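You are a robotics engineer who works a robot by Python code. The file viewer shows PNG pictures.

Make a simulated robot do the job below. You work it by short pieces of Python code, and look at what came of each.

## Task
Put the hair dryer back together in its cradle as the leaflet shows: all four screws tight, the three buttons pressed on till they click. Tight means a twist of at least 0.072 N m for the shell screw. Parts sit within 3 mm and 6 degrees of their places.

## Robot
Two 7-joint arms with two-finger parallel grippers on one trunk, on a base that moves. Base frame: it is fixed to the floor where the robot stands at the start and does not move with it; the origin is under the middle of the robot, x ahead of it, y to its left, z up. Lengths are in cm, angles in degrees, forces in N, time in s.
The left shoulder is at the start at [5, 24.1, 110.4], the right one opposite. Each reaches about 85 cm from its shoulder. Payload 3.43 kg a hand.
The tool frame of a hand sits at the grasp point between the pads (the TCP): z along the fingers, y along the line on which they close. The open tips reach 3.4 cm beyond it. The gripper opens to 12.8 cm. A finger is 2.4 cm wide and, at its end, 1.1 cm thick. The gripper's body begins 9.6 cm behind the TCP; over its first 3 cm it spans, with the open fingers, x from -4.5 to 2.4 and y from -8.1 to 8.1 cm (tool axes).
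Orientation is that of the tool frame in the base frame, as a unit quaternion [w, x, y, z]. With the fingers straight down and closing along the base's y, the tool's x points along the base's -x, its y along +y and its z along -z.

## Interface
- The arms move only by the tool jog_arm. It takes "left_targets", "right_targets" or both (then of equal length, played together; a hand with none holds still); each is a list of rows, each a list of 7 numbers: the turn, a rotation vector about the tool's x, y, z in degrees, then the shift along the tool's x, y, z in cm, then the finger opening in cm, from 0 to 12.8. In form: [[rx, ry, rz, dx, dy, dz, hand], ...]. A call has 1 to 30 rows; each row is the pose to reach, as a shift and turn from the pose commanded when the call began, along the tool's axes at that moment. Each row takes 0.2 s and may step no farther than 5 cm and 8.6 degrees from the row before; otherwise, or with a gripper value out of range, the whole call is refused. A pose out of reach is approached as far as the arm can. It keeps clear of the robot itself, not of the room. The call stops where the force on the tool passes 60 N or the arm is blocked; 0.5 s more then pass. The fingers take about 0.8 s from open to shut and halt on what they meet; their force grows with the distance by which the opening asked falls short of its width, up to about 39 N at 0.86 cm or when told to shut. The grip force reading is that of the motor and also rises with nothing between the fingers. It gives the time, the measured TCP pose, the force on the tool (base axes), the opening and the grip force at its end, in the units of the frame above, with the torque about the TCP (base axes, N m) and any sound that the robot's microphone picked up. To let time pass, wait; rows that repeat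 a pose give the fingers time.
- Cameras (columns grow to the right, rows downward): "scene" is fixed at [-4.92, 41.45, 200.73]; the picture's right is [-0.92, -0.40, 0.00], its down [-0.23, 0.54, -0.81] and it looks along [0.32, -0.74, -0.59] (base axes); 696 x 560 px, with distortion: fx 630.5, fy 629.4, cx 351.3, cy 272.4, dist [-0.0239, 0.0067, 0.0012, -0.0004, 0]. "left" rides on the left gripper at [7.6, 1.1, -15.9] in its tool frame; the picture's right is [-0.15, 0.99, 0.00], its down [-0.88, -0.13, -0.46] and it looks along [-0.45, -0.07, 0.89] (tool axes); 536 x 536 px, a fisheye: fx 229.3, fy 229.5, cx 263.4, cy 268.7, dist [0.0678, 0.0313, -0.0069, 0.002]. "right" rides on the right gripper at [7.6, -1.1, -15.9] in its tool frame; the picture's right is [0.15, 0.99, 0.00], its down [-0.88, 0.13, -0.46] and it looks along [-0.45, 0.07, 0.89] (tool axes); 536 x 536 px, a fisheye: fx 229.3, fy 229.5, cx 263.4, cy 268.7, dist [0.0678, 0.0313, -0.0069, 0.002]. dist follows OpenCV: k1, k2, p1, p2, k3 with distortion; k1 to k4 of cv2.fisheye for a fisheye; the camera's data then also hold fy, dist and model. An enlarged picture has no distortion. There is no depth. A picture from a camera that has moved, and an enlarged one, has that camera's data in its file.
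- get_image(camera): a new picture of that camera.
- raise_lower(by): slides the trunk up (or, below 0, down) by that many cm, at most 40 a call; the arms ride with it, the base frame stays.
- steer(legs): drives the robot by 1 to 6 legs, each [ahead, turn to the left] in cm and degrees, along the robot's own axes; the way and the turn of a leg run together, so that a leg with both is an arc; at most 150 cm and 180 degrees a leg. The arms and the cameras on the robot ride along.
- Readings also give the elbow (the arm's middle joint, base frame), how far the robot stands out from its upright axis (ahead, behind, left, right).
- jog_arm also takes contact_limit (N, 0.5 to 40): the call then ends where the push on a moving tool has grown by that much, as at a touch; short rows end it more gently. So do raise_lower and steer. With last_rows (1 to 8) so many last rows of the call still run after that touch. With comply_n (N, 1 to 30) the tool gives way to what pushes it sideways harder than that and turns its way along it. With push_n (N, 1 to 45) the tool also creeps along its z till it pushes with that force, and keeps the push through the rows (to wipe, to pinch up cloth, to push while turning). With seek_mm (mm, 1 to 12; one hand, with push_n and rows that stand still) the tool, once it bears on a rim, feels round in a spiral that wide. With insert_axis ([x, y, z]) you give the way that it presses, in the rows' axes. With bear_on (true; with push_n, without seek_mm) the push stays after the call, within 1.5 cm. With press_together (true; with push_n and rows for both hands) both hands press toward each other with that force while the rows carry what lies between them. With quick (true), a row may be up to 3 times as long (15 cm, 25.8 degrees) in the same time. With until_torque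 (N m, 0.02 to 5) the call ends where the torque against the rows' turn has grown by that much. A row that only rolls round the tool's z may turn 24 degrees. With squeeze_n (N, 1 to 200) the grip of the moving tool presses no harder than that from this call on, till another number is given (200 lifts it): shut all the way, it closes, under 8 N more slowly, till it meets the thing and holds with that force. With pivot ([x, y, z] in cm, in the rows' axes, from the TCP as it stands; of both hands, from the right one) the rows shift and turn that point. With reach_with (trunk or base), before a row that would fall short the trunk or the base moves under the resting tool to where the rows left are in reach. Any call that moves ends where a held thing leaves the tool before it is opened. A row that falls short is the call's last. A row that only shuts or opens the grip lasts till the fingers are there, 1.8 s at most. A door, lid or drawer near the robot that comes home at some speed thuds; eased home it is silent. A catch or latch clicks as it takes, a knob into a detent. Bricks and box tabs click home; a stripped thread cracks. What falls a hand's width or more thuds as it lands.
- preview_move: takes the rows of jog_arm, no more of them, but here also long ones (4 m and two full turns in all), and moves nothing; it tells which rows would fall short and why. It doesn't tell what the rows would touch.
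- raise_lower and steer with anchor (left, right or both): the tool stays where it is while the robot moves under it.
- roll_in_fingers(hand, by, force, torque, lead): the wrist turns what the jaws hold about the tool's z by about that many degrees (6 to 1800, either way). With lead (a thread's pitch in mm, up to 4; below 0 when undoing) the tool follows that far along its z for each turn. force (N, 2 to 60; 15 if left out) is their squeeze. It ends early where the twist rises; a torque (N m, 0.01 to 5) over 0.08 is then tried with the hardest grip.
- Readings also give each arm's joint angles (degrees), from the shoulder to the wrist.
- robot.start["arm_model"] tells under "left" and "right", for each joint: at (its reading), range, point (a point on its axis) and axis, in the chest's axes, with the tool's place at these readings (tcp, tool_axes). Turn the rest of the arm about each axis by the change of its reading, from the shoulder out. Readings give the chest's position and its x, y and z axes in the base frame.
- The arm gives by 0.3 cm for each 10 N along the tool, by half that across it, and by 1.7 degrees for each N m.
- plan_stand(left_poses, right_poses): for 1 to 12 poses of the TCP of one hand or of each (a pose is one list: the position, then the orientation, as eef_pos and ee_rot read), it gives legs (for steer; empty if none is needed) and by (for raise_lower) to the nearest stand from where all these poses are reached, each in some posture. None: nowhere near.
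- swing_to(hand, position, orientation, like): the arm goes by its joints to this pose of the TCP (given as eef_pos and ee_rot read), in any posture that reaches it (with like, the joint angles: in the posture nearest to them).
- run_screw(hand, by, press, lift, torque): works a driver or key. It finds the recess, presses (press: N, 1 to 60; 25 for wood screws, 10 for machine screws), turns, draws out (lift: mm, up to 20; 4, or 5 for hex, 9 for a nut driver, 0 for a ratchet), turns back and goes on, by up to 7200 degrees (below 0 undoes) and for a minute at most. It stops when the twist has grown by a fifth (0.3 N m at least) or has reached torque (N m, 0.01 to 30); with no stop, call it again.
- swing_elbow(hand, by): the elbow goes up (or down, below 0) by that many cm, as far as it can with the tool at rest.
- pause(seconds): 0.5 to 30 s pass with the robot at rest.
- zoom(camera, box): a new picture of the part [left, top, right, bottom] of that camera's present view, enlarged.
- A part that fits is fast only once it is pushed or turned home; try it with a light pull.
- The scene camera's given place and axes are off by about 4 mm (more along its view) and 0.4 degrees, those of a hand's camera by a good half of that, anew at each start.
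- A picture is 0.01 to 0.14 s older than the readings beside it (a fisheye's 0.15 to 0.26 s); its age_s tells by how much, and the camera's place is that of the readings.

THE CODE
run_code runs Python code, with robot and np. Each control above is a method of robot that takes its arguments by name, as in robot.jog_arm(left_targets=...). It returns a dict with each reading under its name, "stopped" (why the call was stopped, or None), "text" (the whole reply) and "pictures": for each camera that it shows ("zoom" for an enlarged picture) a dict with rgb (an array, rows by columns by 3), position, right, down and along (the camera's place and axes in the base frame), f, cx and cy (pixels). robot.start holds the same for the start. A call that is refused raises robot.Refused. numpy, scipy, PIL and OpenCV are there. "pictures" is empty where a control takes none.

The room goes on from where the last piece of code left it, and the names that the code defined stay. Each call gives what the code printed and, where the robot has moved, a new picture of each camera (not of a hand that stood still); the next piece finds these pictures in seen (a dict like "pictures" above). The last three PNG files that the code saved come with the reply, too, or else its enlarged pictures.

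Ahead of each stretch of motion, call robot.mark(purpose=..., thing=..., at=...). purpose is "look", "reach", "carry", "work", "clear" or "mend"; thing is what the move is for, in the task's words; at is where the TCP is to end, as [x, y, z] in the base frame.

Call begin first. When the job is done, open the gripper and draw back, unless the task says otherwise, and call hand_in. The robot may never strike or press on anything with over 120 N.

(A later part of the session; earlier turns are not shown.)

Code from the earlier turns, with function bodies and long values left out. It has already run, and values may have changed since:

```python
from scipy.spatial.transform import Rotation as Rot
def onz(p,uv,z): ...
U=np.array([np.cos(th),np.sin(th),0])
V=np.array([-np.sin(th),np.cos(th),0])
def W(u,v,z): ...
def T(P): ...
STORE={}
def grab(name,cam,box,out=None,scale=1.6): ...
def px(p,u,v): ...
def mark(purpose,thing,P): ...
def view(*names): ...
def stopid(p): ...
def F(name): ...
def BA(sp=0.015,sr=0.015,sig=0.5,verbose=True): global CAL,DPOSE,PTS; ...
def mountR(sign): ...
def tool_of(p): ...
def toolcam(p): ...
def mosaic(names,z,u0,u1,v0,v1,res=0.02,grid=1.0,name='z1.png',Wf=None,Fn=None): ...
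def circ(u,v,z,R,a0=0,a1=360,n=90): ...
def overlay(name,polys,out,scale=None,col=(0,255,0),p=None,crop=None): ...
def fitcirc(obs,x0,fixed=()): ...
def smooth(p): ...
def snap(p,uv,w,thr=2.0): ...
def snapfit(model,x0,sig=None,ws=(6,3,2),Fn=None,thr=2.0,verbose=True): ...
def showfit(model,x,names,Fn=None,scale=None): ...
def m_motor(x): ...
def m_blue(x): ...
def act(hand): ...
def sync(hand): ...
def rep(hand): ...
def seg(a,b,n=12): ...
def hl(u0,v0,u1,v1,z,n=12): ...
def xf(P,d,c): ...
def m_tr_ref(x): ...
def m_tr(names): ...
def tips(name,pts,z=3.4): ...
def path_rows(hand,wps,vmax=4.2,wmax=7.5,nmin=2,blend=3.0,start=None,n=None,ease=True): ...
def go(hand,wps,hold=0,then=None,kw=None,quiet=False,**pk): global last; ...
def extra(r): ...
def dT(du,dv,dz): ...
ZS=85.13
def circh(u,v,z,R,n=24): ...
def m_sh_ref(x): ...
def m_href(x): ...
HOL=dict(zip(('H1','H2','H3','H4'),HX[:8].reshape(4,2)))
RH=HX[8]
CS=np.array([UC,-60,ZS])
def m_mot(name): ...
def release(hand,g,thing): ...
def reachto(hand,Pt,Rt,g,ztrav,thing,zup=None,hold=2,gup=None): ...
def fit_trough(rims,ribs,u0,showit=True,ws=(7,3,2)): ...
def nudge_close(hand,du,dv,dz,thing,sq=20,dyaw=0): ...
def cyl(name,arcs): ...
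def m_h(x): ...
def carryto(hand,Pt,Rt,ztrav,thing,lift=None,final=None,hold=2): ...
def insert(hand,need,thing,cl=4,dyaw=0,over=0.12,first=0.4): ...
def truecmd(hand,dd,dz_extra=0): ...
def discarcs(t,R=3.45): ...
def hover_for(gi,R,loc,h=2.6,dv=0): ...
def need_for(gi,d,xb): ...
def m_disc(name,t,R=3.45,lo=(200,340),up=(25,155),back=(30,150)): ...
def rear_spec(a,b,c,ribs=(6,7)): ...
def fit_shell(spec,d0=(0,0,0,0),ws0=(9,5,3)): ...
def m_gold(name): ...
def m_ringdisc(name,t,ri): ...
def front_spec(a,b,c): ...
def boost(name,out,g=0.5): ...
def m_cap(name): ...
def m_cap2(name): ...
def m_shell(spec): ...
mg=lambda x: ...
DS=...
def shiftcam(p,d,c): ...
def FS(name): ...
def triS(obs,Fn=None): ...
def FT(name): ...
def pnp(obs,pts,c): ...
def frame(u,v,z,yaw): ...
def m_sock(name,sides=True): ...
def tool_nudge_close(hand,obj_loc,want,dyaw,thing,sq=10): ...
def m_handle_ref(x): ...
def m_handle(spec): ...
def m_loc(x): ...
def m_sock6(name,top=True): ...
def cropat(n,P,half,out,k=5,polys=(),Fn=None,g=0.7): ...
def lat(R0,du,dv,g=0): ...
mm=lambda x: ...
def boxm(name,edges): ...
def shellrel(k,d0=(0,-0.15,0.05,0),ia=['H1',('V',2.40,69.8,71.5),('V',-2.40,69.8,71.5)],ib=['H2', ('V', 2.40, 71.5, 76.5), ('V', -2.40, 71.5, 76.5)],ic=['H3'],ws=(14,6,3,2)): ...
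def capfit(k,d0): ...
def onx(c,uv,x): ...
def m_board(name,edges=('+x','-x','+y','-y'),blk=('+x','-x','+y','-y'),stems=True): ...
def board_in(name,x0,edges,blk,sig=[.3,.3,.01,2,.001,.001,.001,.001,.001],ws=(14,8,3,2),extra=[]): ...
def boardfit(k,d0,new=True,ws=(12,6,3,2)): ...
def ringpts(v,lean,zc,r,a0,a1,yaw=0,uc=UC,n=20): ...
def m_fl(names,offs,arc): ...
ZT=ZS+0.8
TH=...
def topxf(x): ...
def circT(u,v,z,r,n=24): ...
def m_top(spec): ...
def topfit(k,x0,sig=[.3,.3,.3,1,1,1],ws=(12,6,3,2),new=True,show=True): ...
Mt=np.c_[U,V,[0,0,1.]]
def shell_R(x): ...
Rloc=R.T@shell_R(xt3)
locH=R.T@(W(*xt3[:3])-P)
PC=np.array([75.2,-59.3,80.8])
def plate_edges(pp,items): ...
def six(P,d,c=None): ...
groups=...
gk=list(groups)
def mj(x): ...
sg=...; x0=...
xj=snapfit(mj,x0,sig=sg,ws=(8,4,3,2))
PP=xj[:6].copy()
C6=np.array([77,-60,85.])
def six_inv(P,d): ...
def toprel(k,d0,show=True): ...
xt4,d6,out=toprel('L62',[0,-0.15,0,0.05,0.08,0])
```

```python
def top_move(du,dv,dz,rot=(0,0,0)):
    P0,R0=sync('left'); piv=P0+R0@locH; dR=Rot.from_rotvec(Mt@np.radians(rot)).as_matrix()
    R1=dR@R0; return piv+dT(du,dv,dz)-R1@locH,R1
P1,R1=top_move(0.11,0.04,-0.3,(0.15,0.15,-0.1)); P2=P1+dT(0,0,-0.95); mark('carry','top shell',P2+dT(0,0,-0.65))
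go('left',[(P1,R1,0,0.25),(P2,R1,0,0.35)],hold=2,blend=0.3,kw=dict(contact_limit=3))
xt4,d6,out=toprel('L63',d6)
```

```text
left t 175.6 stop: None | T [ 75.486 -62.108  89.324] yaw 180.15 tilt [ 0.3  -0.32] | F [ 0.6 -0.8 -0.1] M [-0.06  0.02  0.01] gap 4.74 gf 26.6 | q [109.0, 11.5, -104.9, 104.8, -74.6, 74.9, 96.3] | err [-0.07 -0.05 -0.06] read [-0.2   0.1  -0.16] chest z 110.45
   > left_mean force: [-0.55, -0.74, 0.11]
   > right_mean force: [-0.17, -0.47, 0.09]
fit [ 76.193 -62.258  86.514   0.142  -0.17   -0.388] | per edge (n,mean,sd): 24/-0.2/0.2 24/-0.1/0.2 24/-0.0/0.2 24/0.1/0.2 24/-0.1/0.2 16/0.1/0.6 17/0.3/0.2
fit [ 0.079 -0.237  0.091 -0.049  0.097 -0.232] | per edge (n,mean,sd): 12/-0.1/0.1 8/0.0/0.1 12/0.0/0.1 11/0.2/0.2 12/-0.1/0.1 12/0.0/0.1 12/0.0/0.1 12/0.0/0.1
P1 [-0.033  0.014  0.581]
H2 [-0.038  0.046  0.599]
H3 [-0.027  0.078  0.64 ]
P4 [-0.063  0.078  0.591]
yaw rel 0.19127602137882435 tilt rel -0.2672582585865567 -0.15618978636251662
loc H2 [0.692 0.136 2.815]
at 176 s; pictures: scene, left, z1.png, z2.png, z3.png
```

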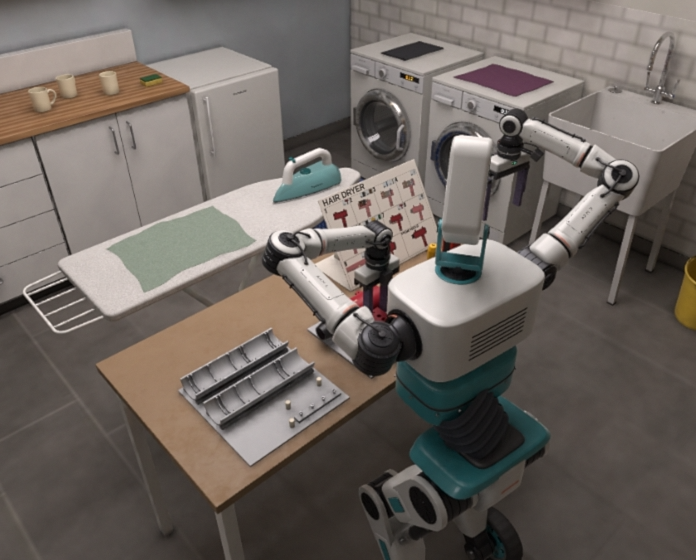

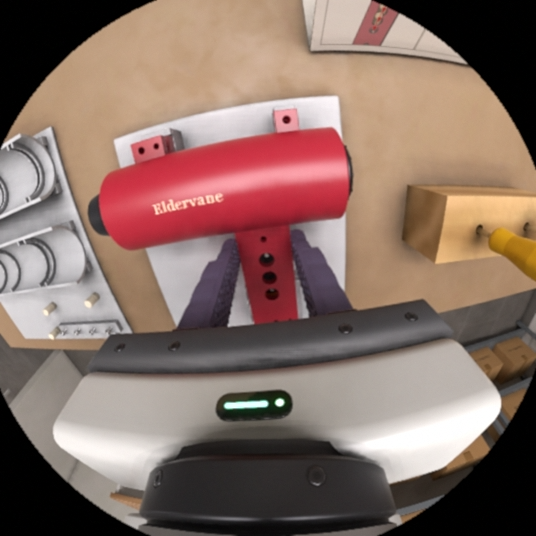

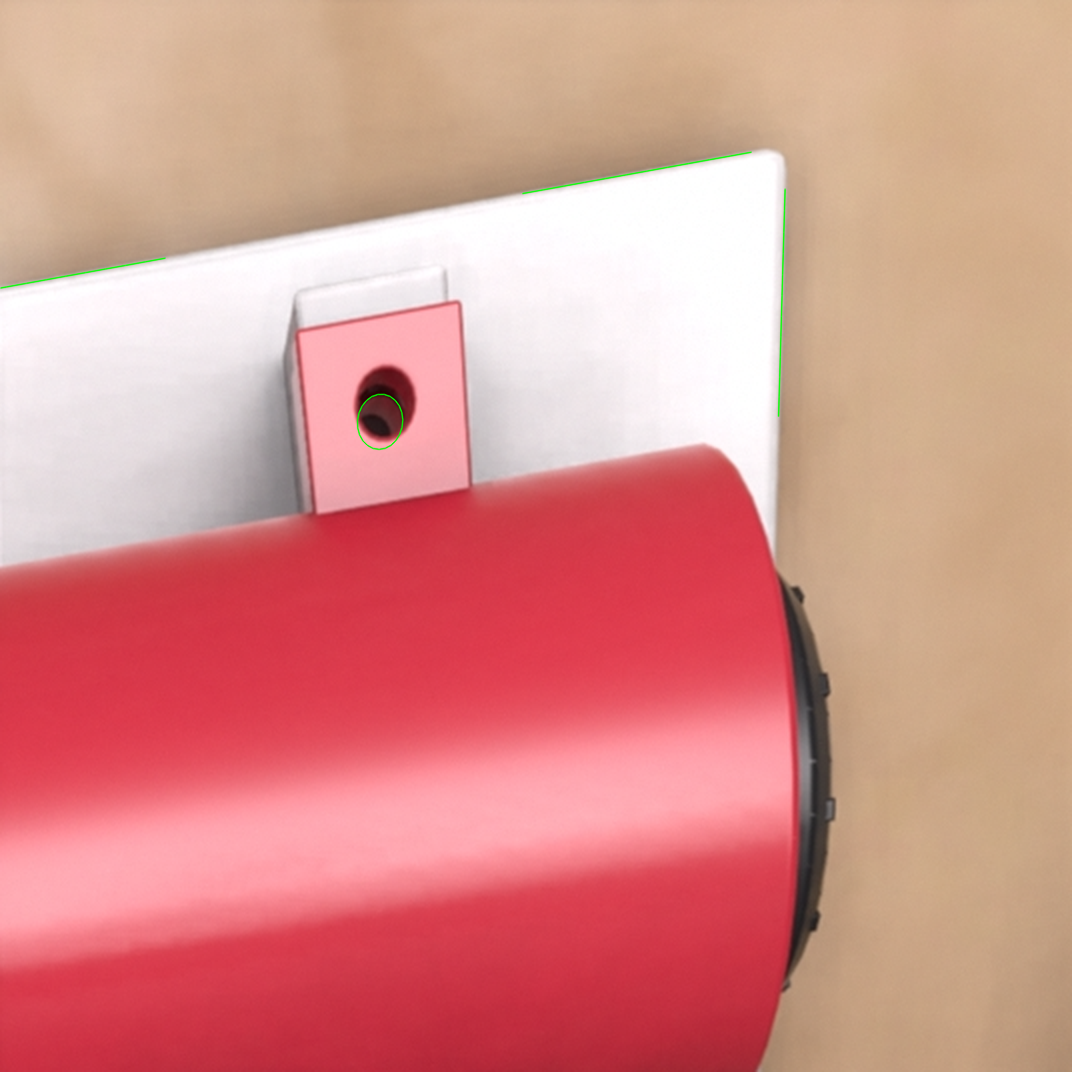

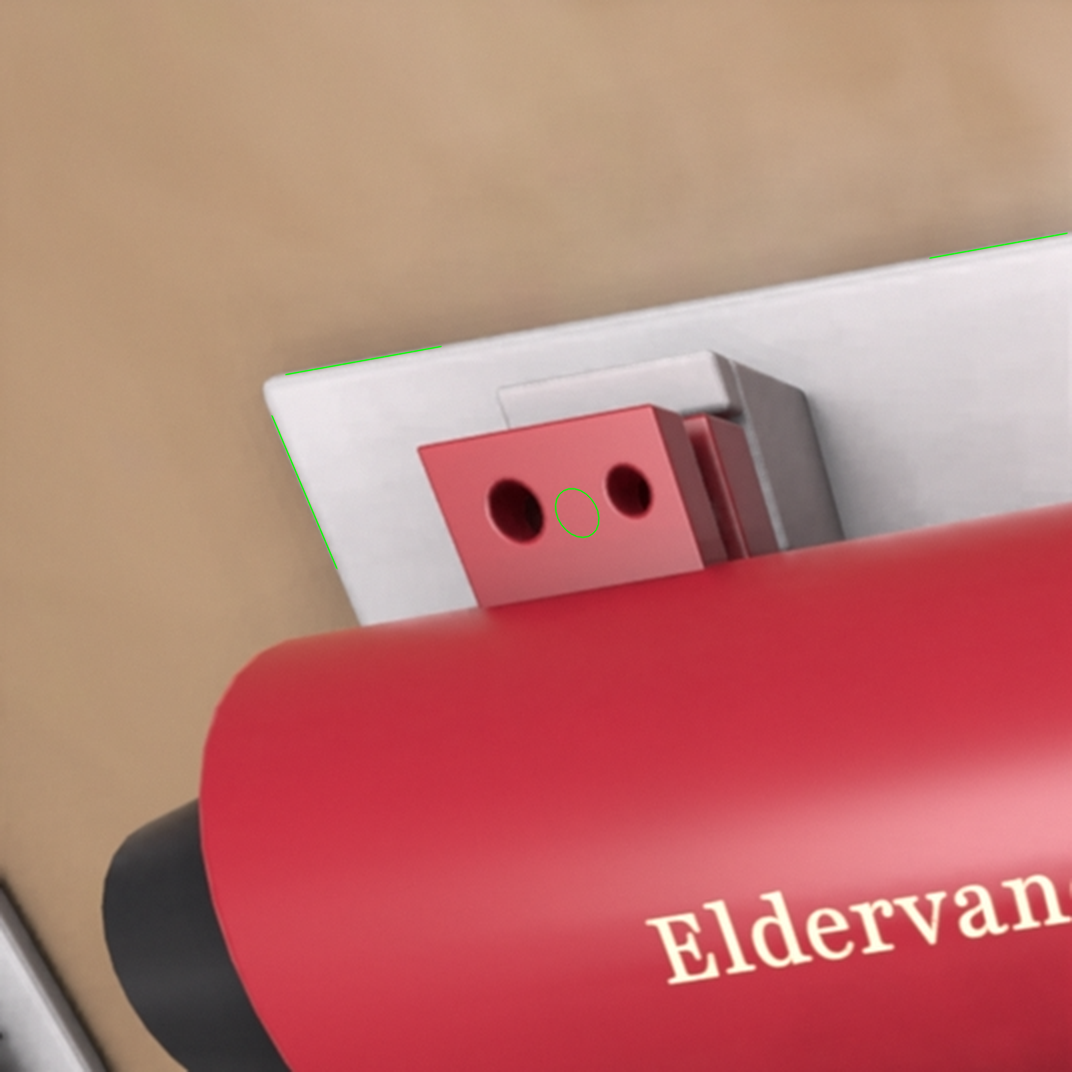

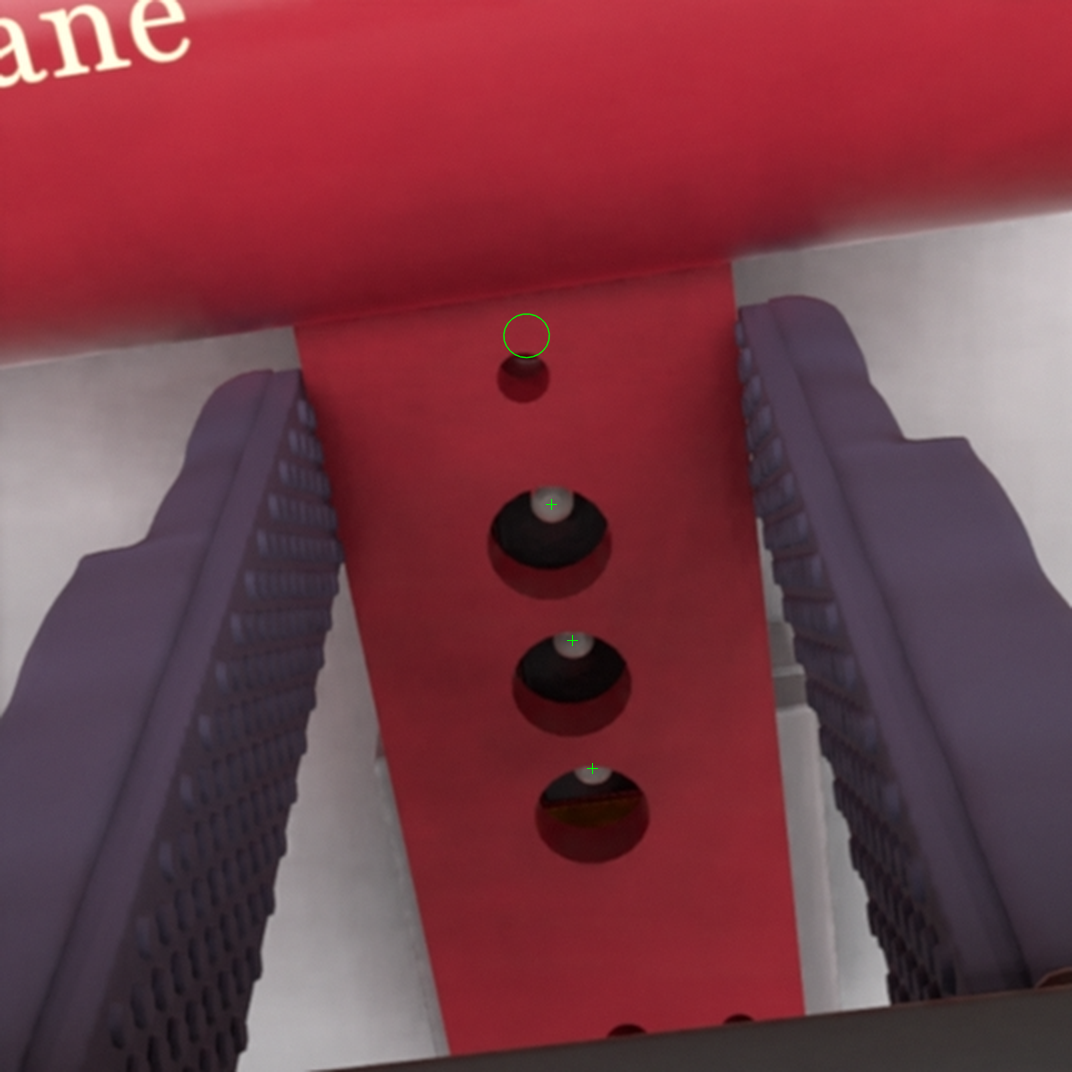

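```python
P1,R1=top_move(0.03,-0.025,-0.1,(0.1,0.05,-0.12)); P2=P1+dT(0,0,-0.65); mark('carry','top shell',P2)
go('left',[(P1,R1,0,0.15),(P2,R1,0,0.2)],hold=2,blend=0.3,kw=dict(contact_limit=5))
xt4,d6,out=toprel('L64',d6)
```

```text
left t 177.5 stop: stopped in row 7 (left hand): the force on the tool changed by as much as was asked; the commanded pose now lies on the row's line, as far along as the tool got | T [ 75.459 -62.118  88.819] yaw 180.08 tilt [-0.1  -0.25] | F [-0.2 -0.1 -0.1] M [ 0.08 -0.1   0.15] gap 4.74 gf 26.4 | q [108.3, 11.4, -105.2, 104.4, -74.8, 74.7, 95.8] | err [0. 0. 0.] read [-0.05  0.04 -0.06] chest z 110.44
   > stopped in row 7 (left hand): the force on the tool changed by as much as was asked; the commanded pose now lies on the row's line, as far along as the tool got
fit [ 76.147 -62.266  86.005   0.074  -0.083  -0.022] | per edge (n,mean,sd): 24/-0.3/0.3 24/-0.0/0.2 24/0.0/0.2 23/0.0/0.1 24/-0.1/0.2 17/0.3/0.7 21/0.4/0.3
fit [-0.042 -0.233  0.079  0.083  0.098 -0.054] | per edge (n,mean,sd): 12/-0.1/0.1 8/0.1/0.1 12/-0.0/0.1 12/0.2/0.2 12/-0.1/0.1 12/-0.0/0.0 12/-0.0/0.1 12/0.0/0.0
P1 [0.024 0.037 0.11 ]
H2 [0.024 0.036 0.1  ]
H3 [0.024 0.035 0.105]
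P4 [0.025 0.034 0.072]
yaw rel -0.008768950875265497 tilt rel -0.18048617311409473 0.0310400983502274
loc H2 [0.693 0.136 2.813]
at 177 s; pictures: scene, left, z1.png, z2.png, z3.png
```

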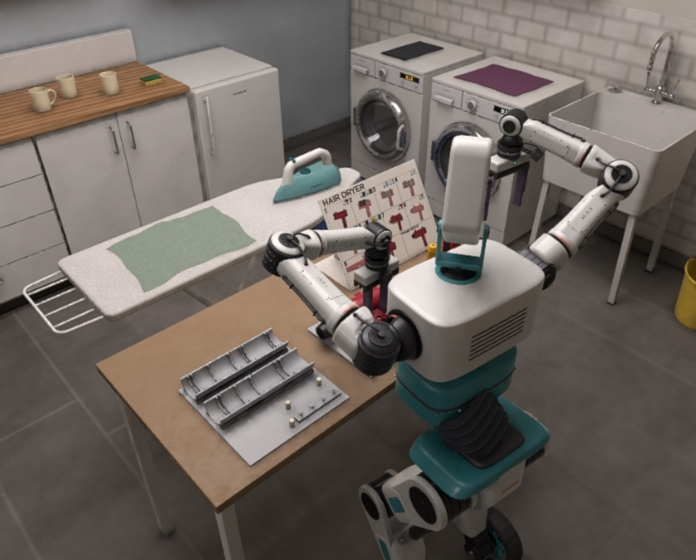

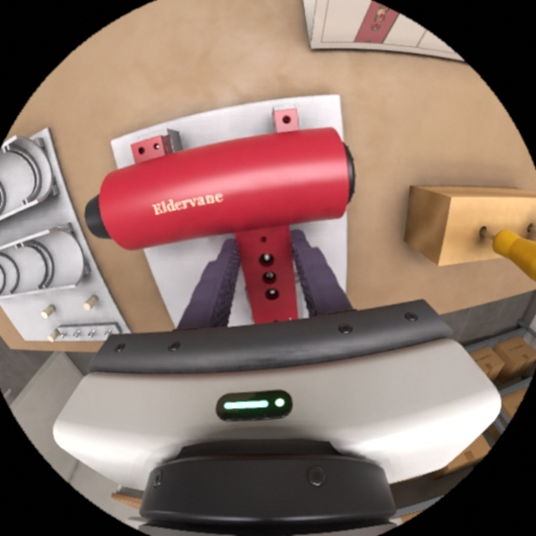

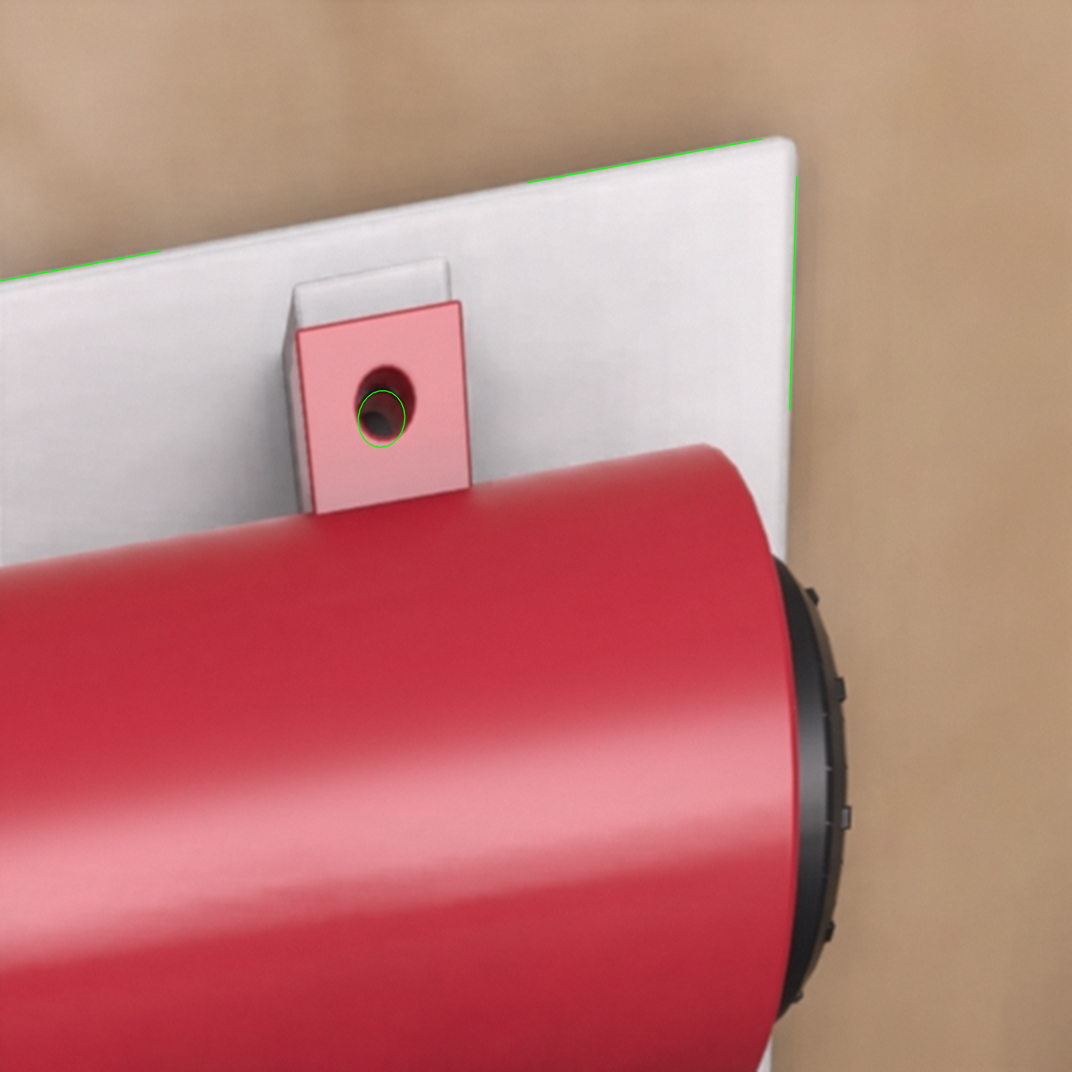

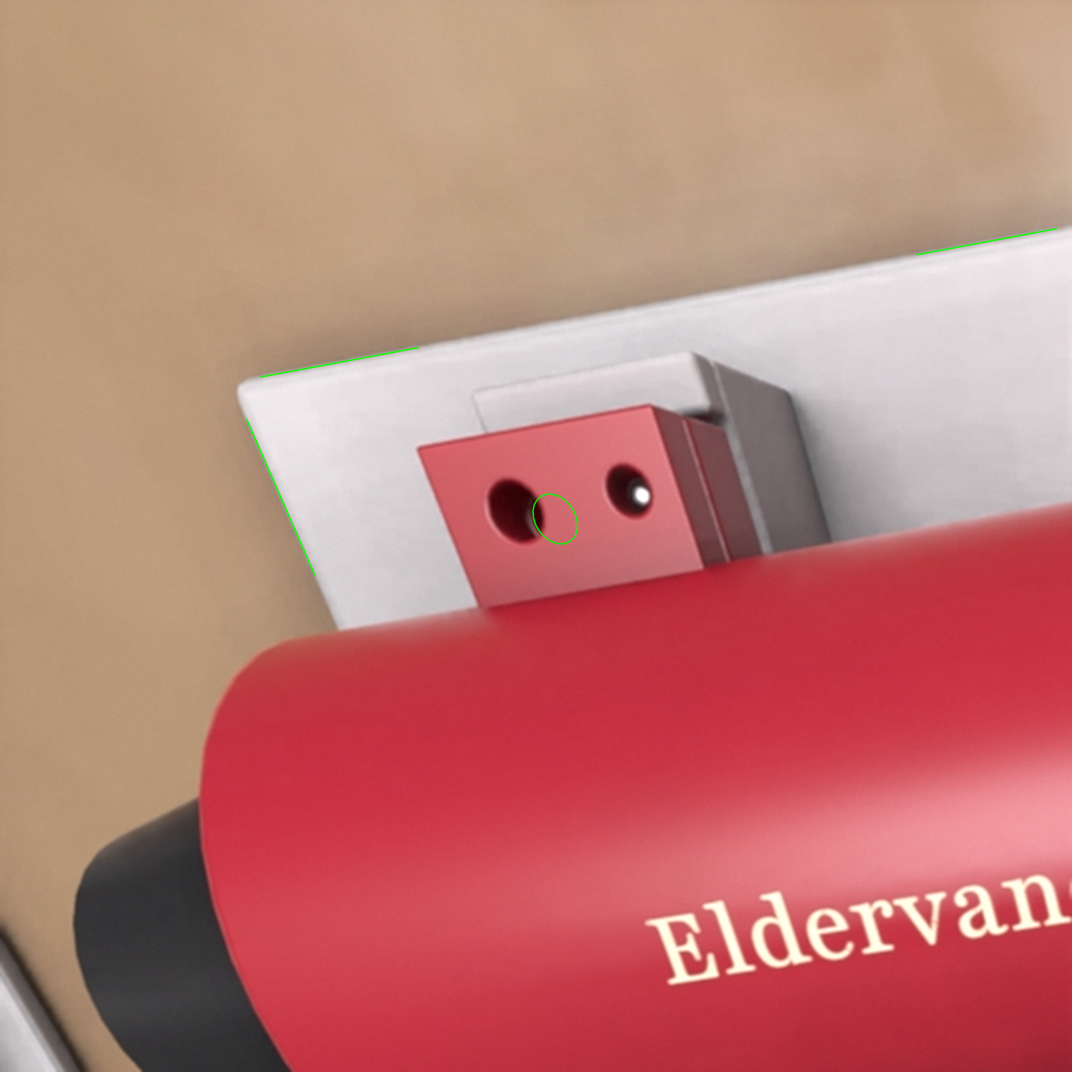

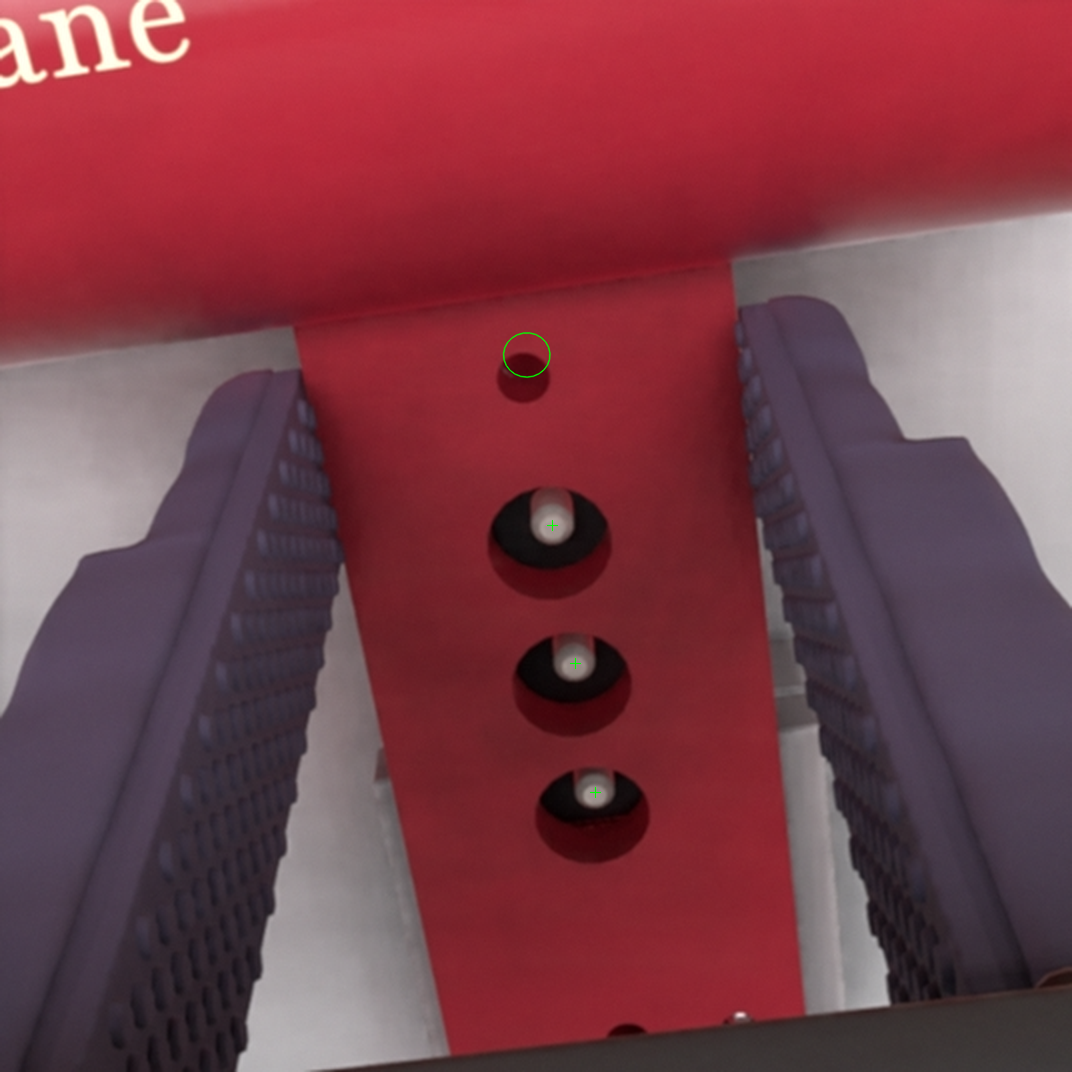

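```python
grab('L64z','left',[140,120,190,170],None,2)
P0,R0=sync('left'); Pt=P0+dT(0,0,-0.3); mark('work','top shell',Pt)
go('left',[(Pt,R0,0,0.1)],hold=2,kw=dict(contact_limit=9))
xt4,d6,out=toprel('L65',d6,show=False)
grab('L65z','left',[140,120,190,170],None,2); view('L64z','L65z')
```

```text
left t 179.0 stop: None | T [ 75.457 -62.126  88.818] yaw 180.04 tilt [-0.09 -0.25] | F [0.4 1.1 8.8] M [0.04 0.05 0.03] gap 4.74 gf 26.3 | q [108.3, 11.3, -105.2, 104.3, -74.8, 74.7, 95.7] | err [-0.   -0.01  0.3 ] read [-0.05  0.03 -0.06] chest z 110.45
   > left_mean force: [1.19, 1.02, 7.35]
   > right_mean force: [-0.38, 0.2, 0.14]
fit [ 76.145 -62.273  86.004   0.037  -0.083  -0.019] | per edge (n,mean,sd): 24/-0.3/0.3 24/-0.0/0.1 24/0.0/0.2 23/0.1/0.1 24/-0.1/0.2 16/0.1/0.7 23/0.3/0.5
fit [-0.037 -0.23   0.078  0.1    0.099 -0.056] | per edge (n,mean,sd): 12/-0.1/0.1 8/0.1/0.0 12/-0.0/0.1 12/0.2/0.1 12/-0.1/0.1 12/-0.0/0.1 12/-0.0/0.1 12/0.0/0.0
P1 [0.015 0.037 0.111]
H2 [0.017 0.026 0.1  ]
H3 [0.013 0.016 0.104]
P4 [0.025 0.016 0.07 ]
yaw rel -0.06337549785469915 tilt rel -0.1813631404742944 0.036643580736154036
loc H2 [0.693 0.135 2.813]
at 179 s; pictures: scene, z1.png, z2.png
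```

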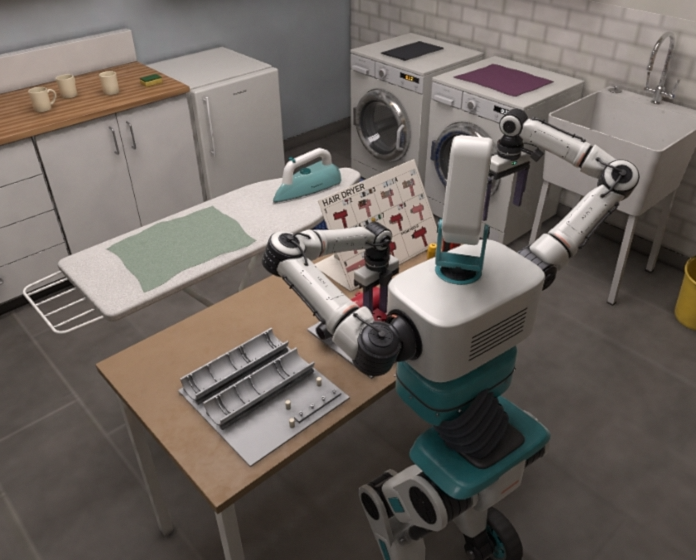

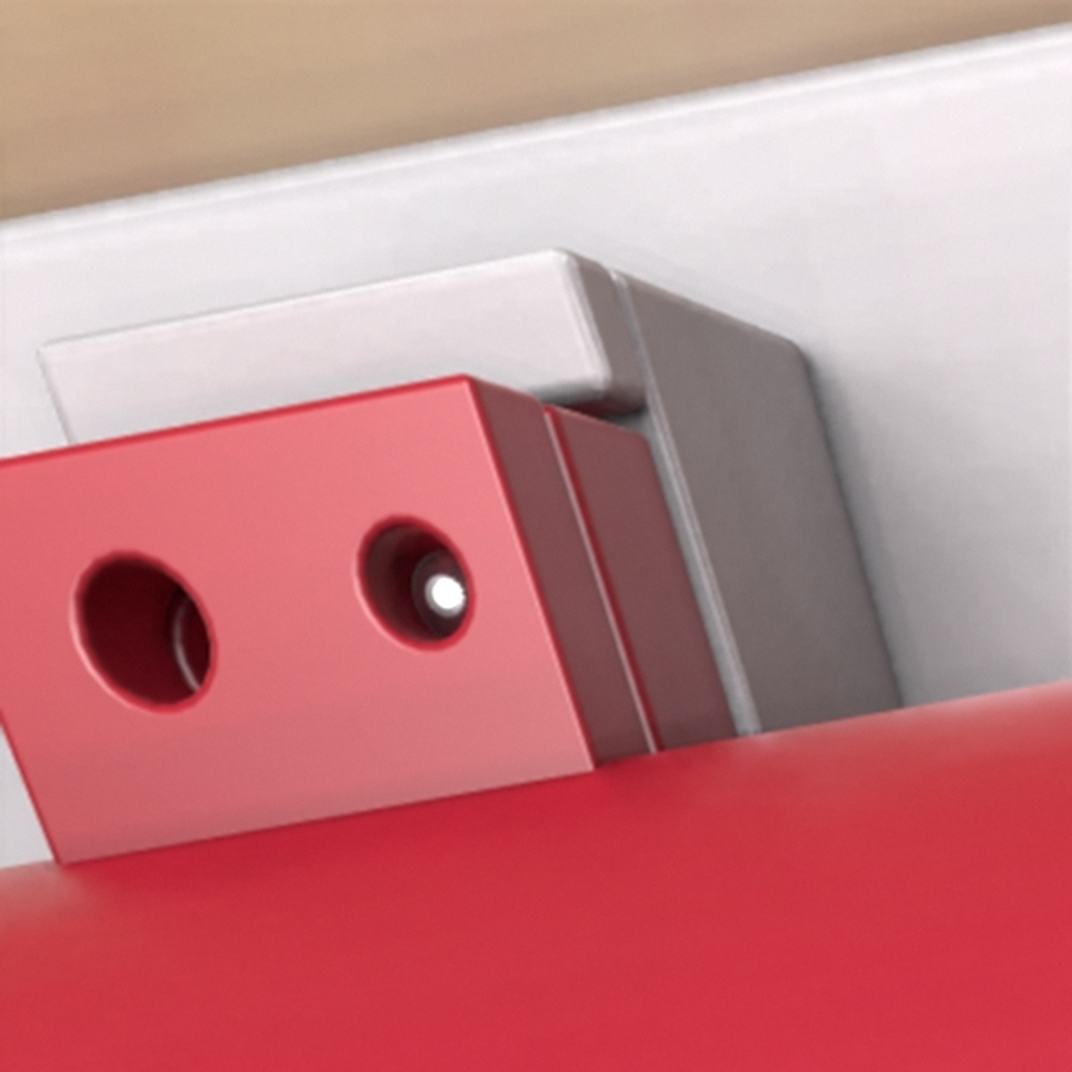

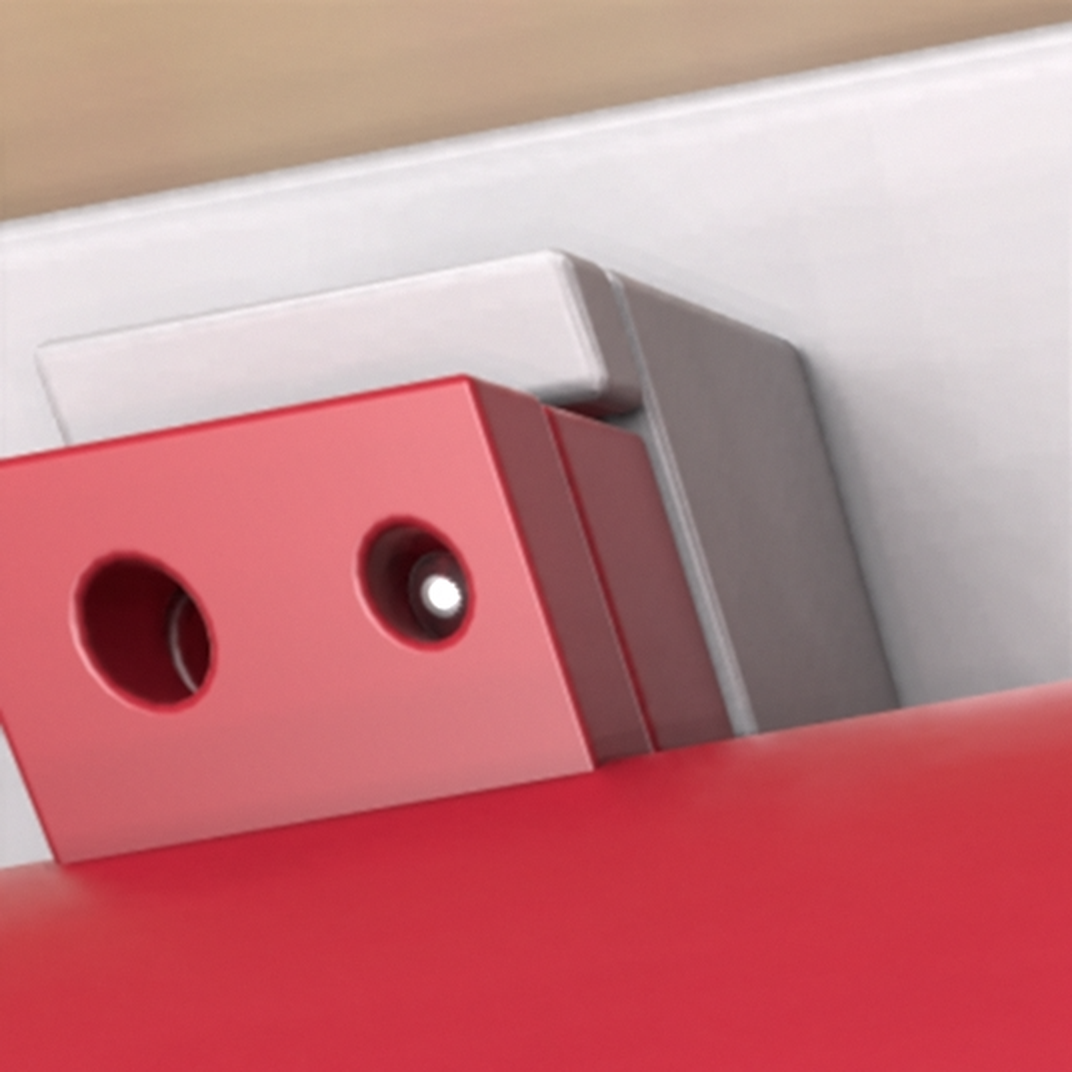

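```python
ZT8=85.93
grab('L65drv','left',[390,150,536,300],'z1.png',2); grab('R65drv','right',[260,215,370,325],'z2.png',2); grab('S65leaf','scene',[315,215,425,295],'z3.png',1.6)
```

```text
at 179 s; pictures: z1.png, z2.png, z3.png
```

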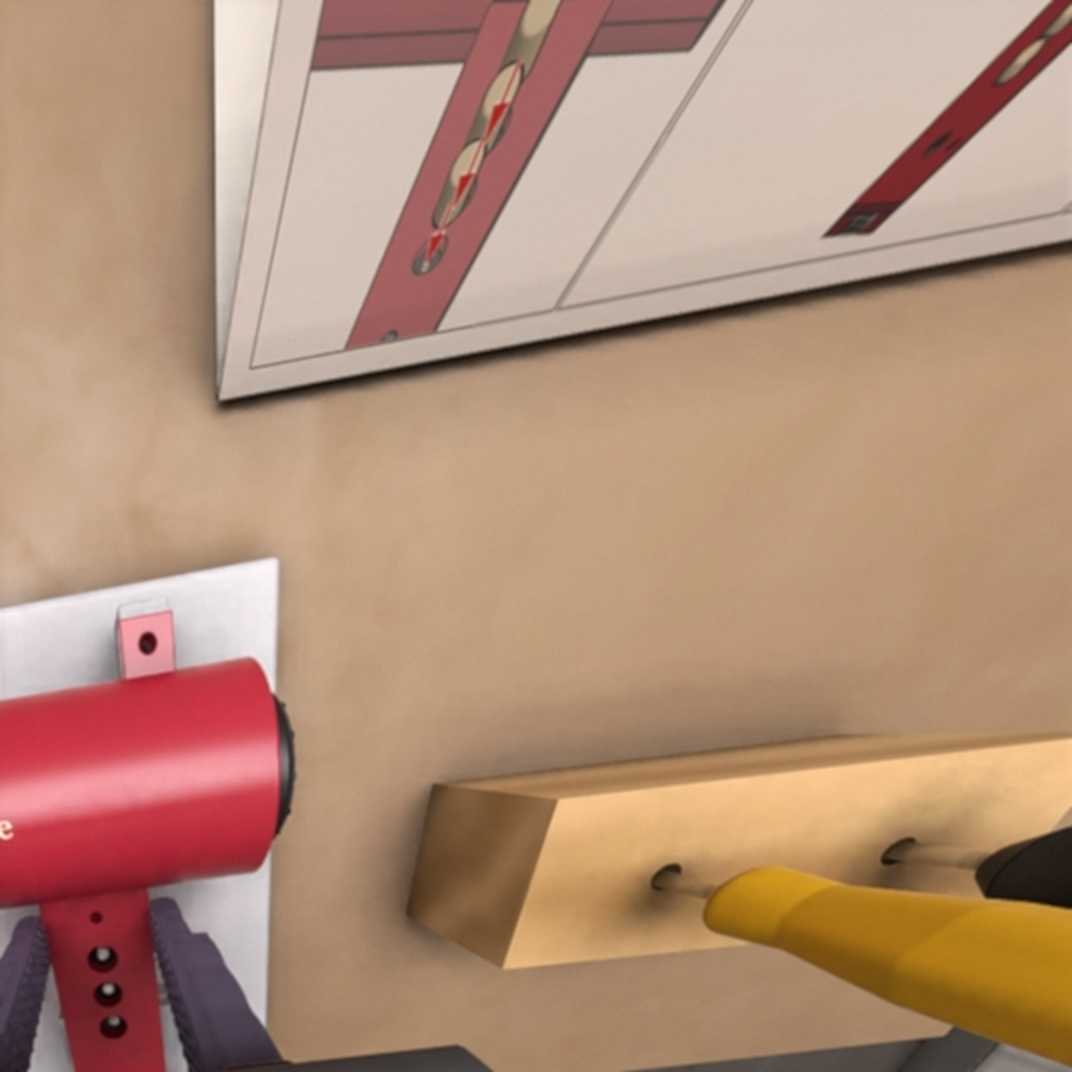

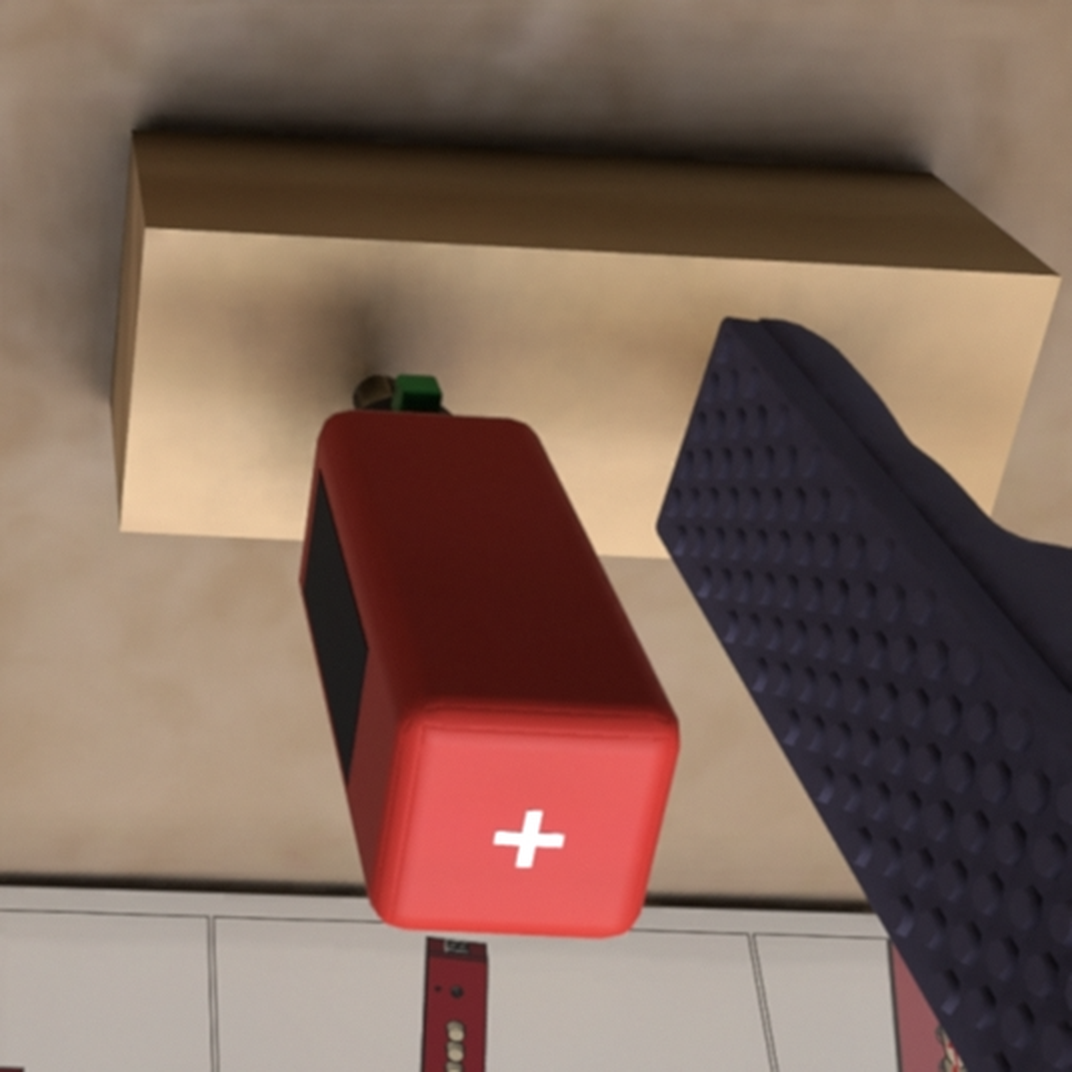

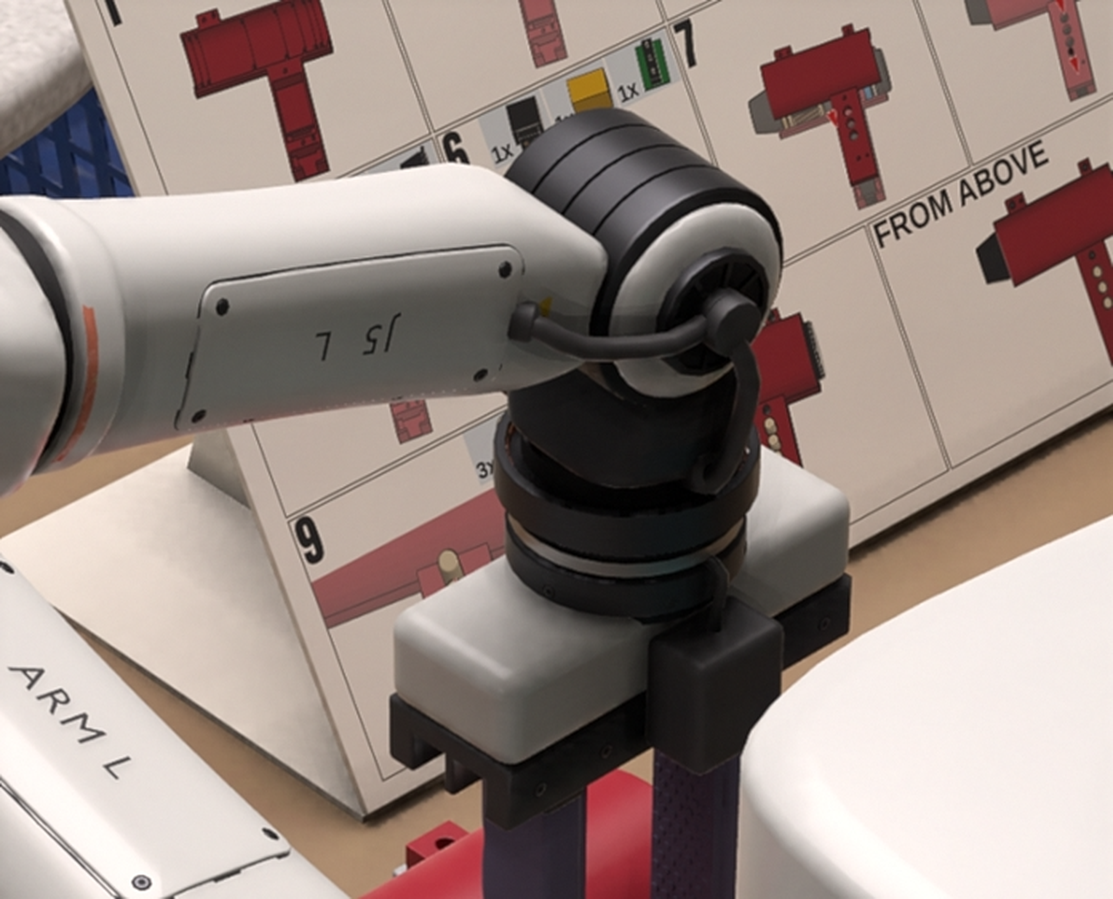

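```python
view('L59drv','S0drv','R1drv')
```

```text
at 179 s; pictures: z1.png, z2.png, z3.png
```

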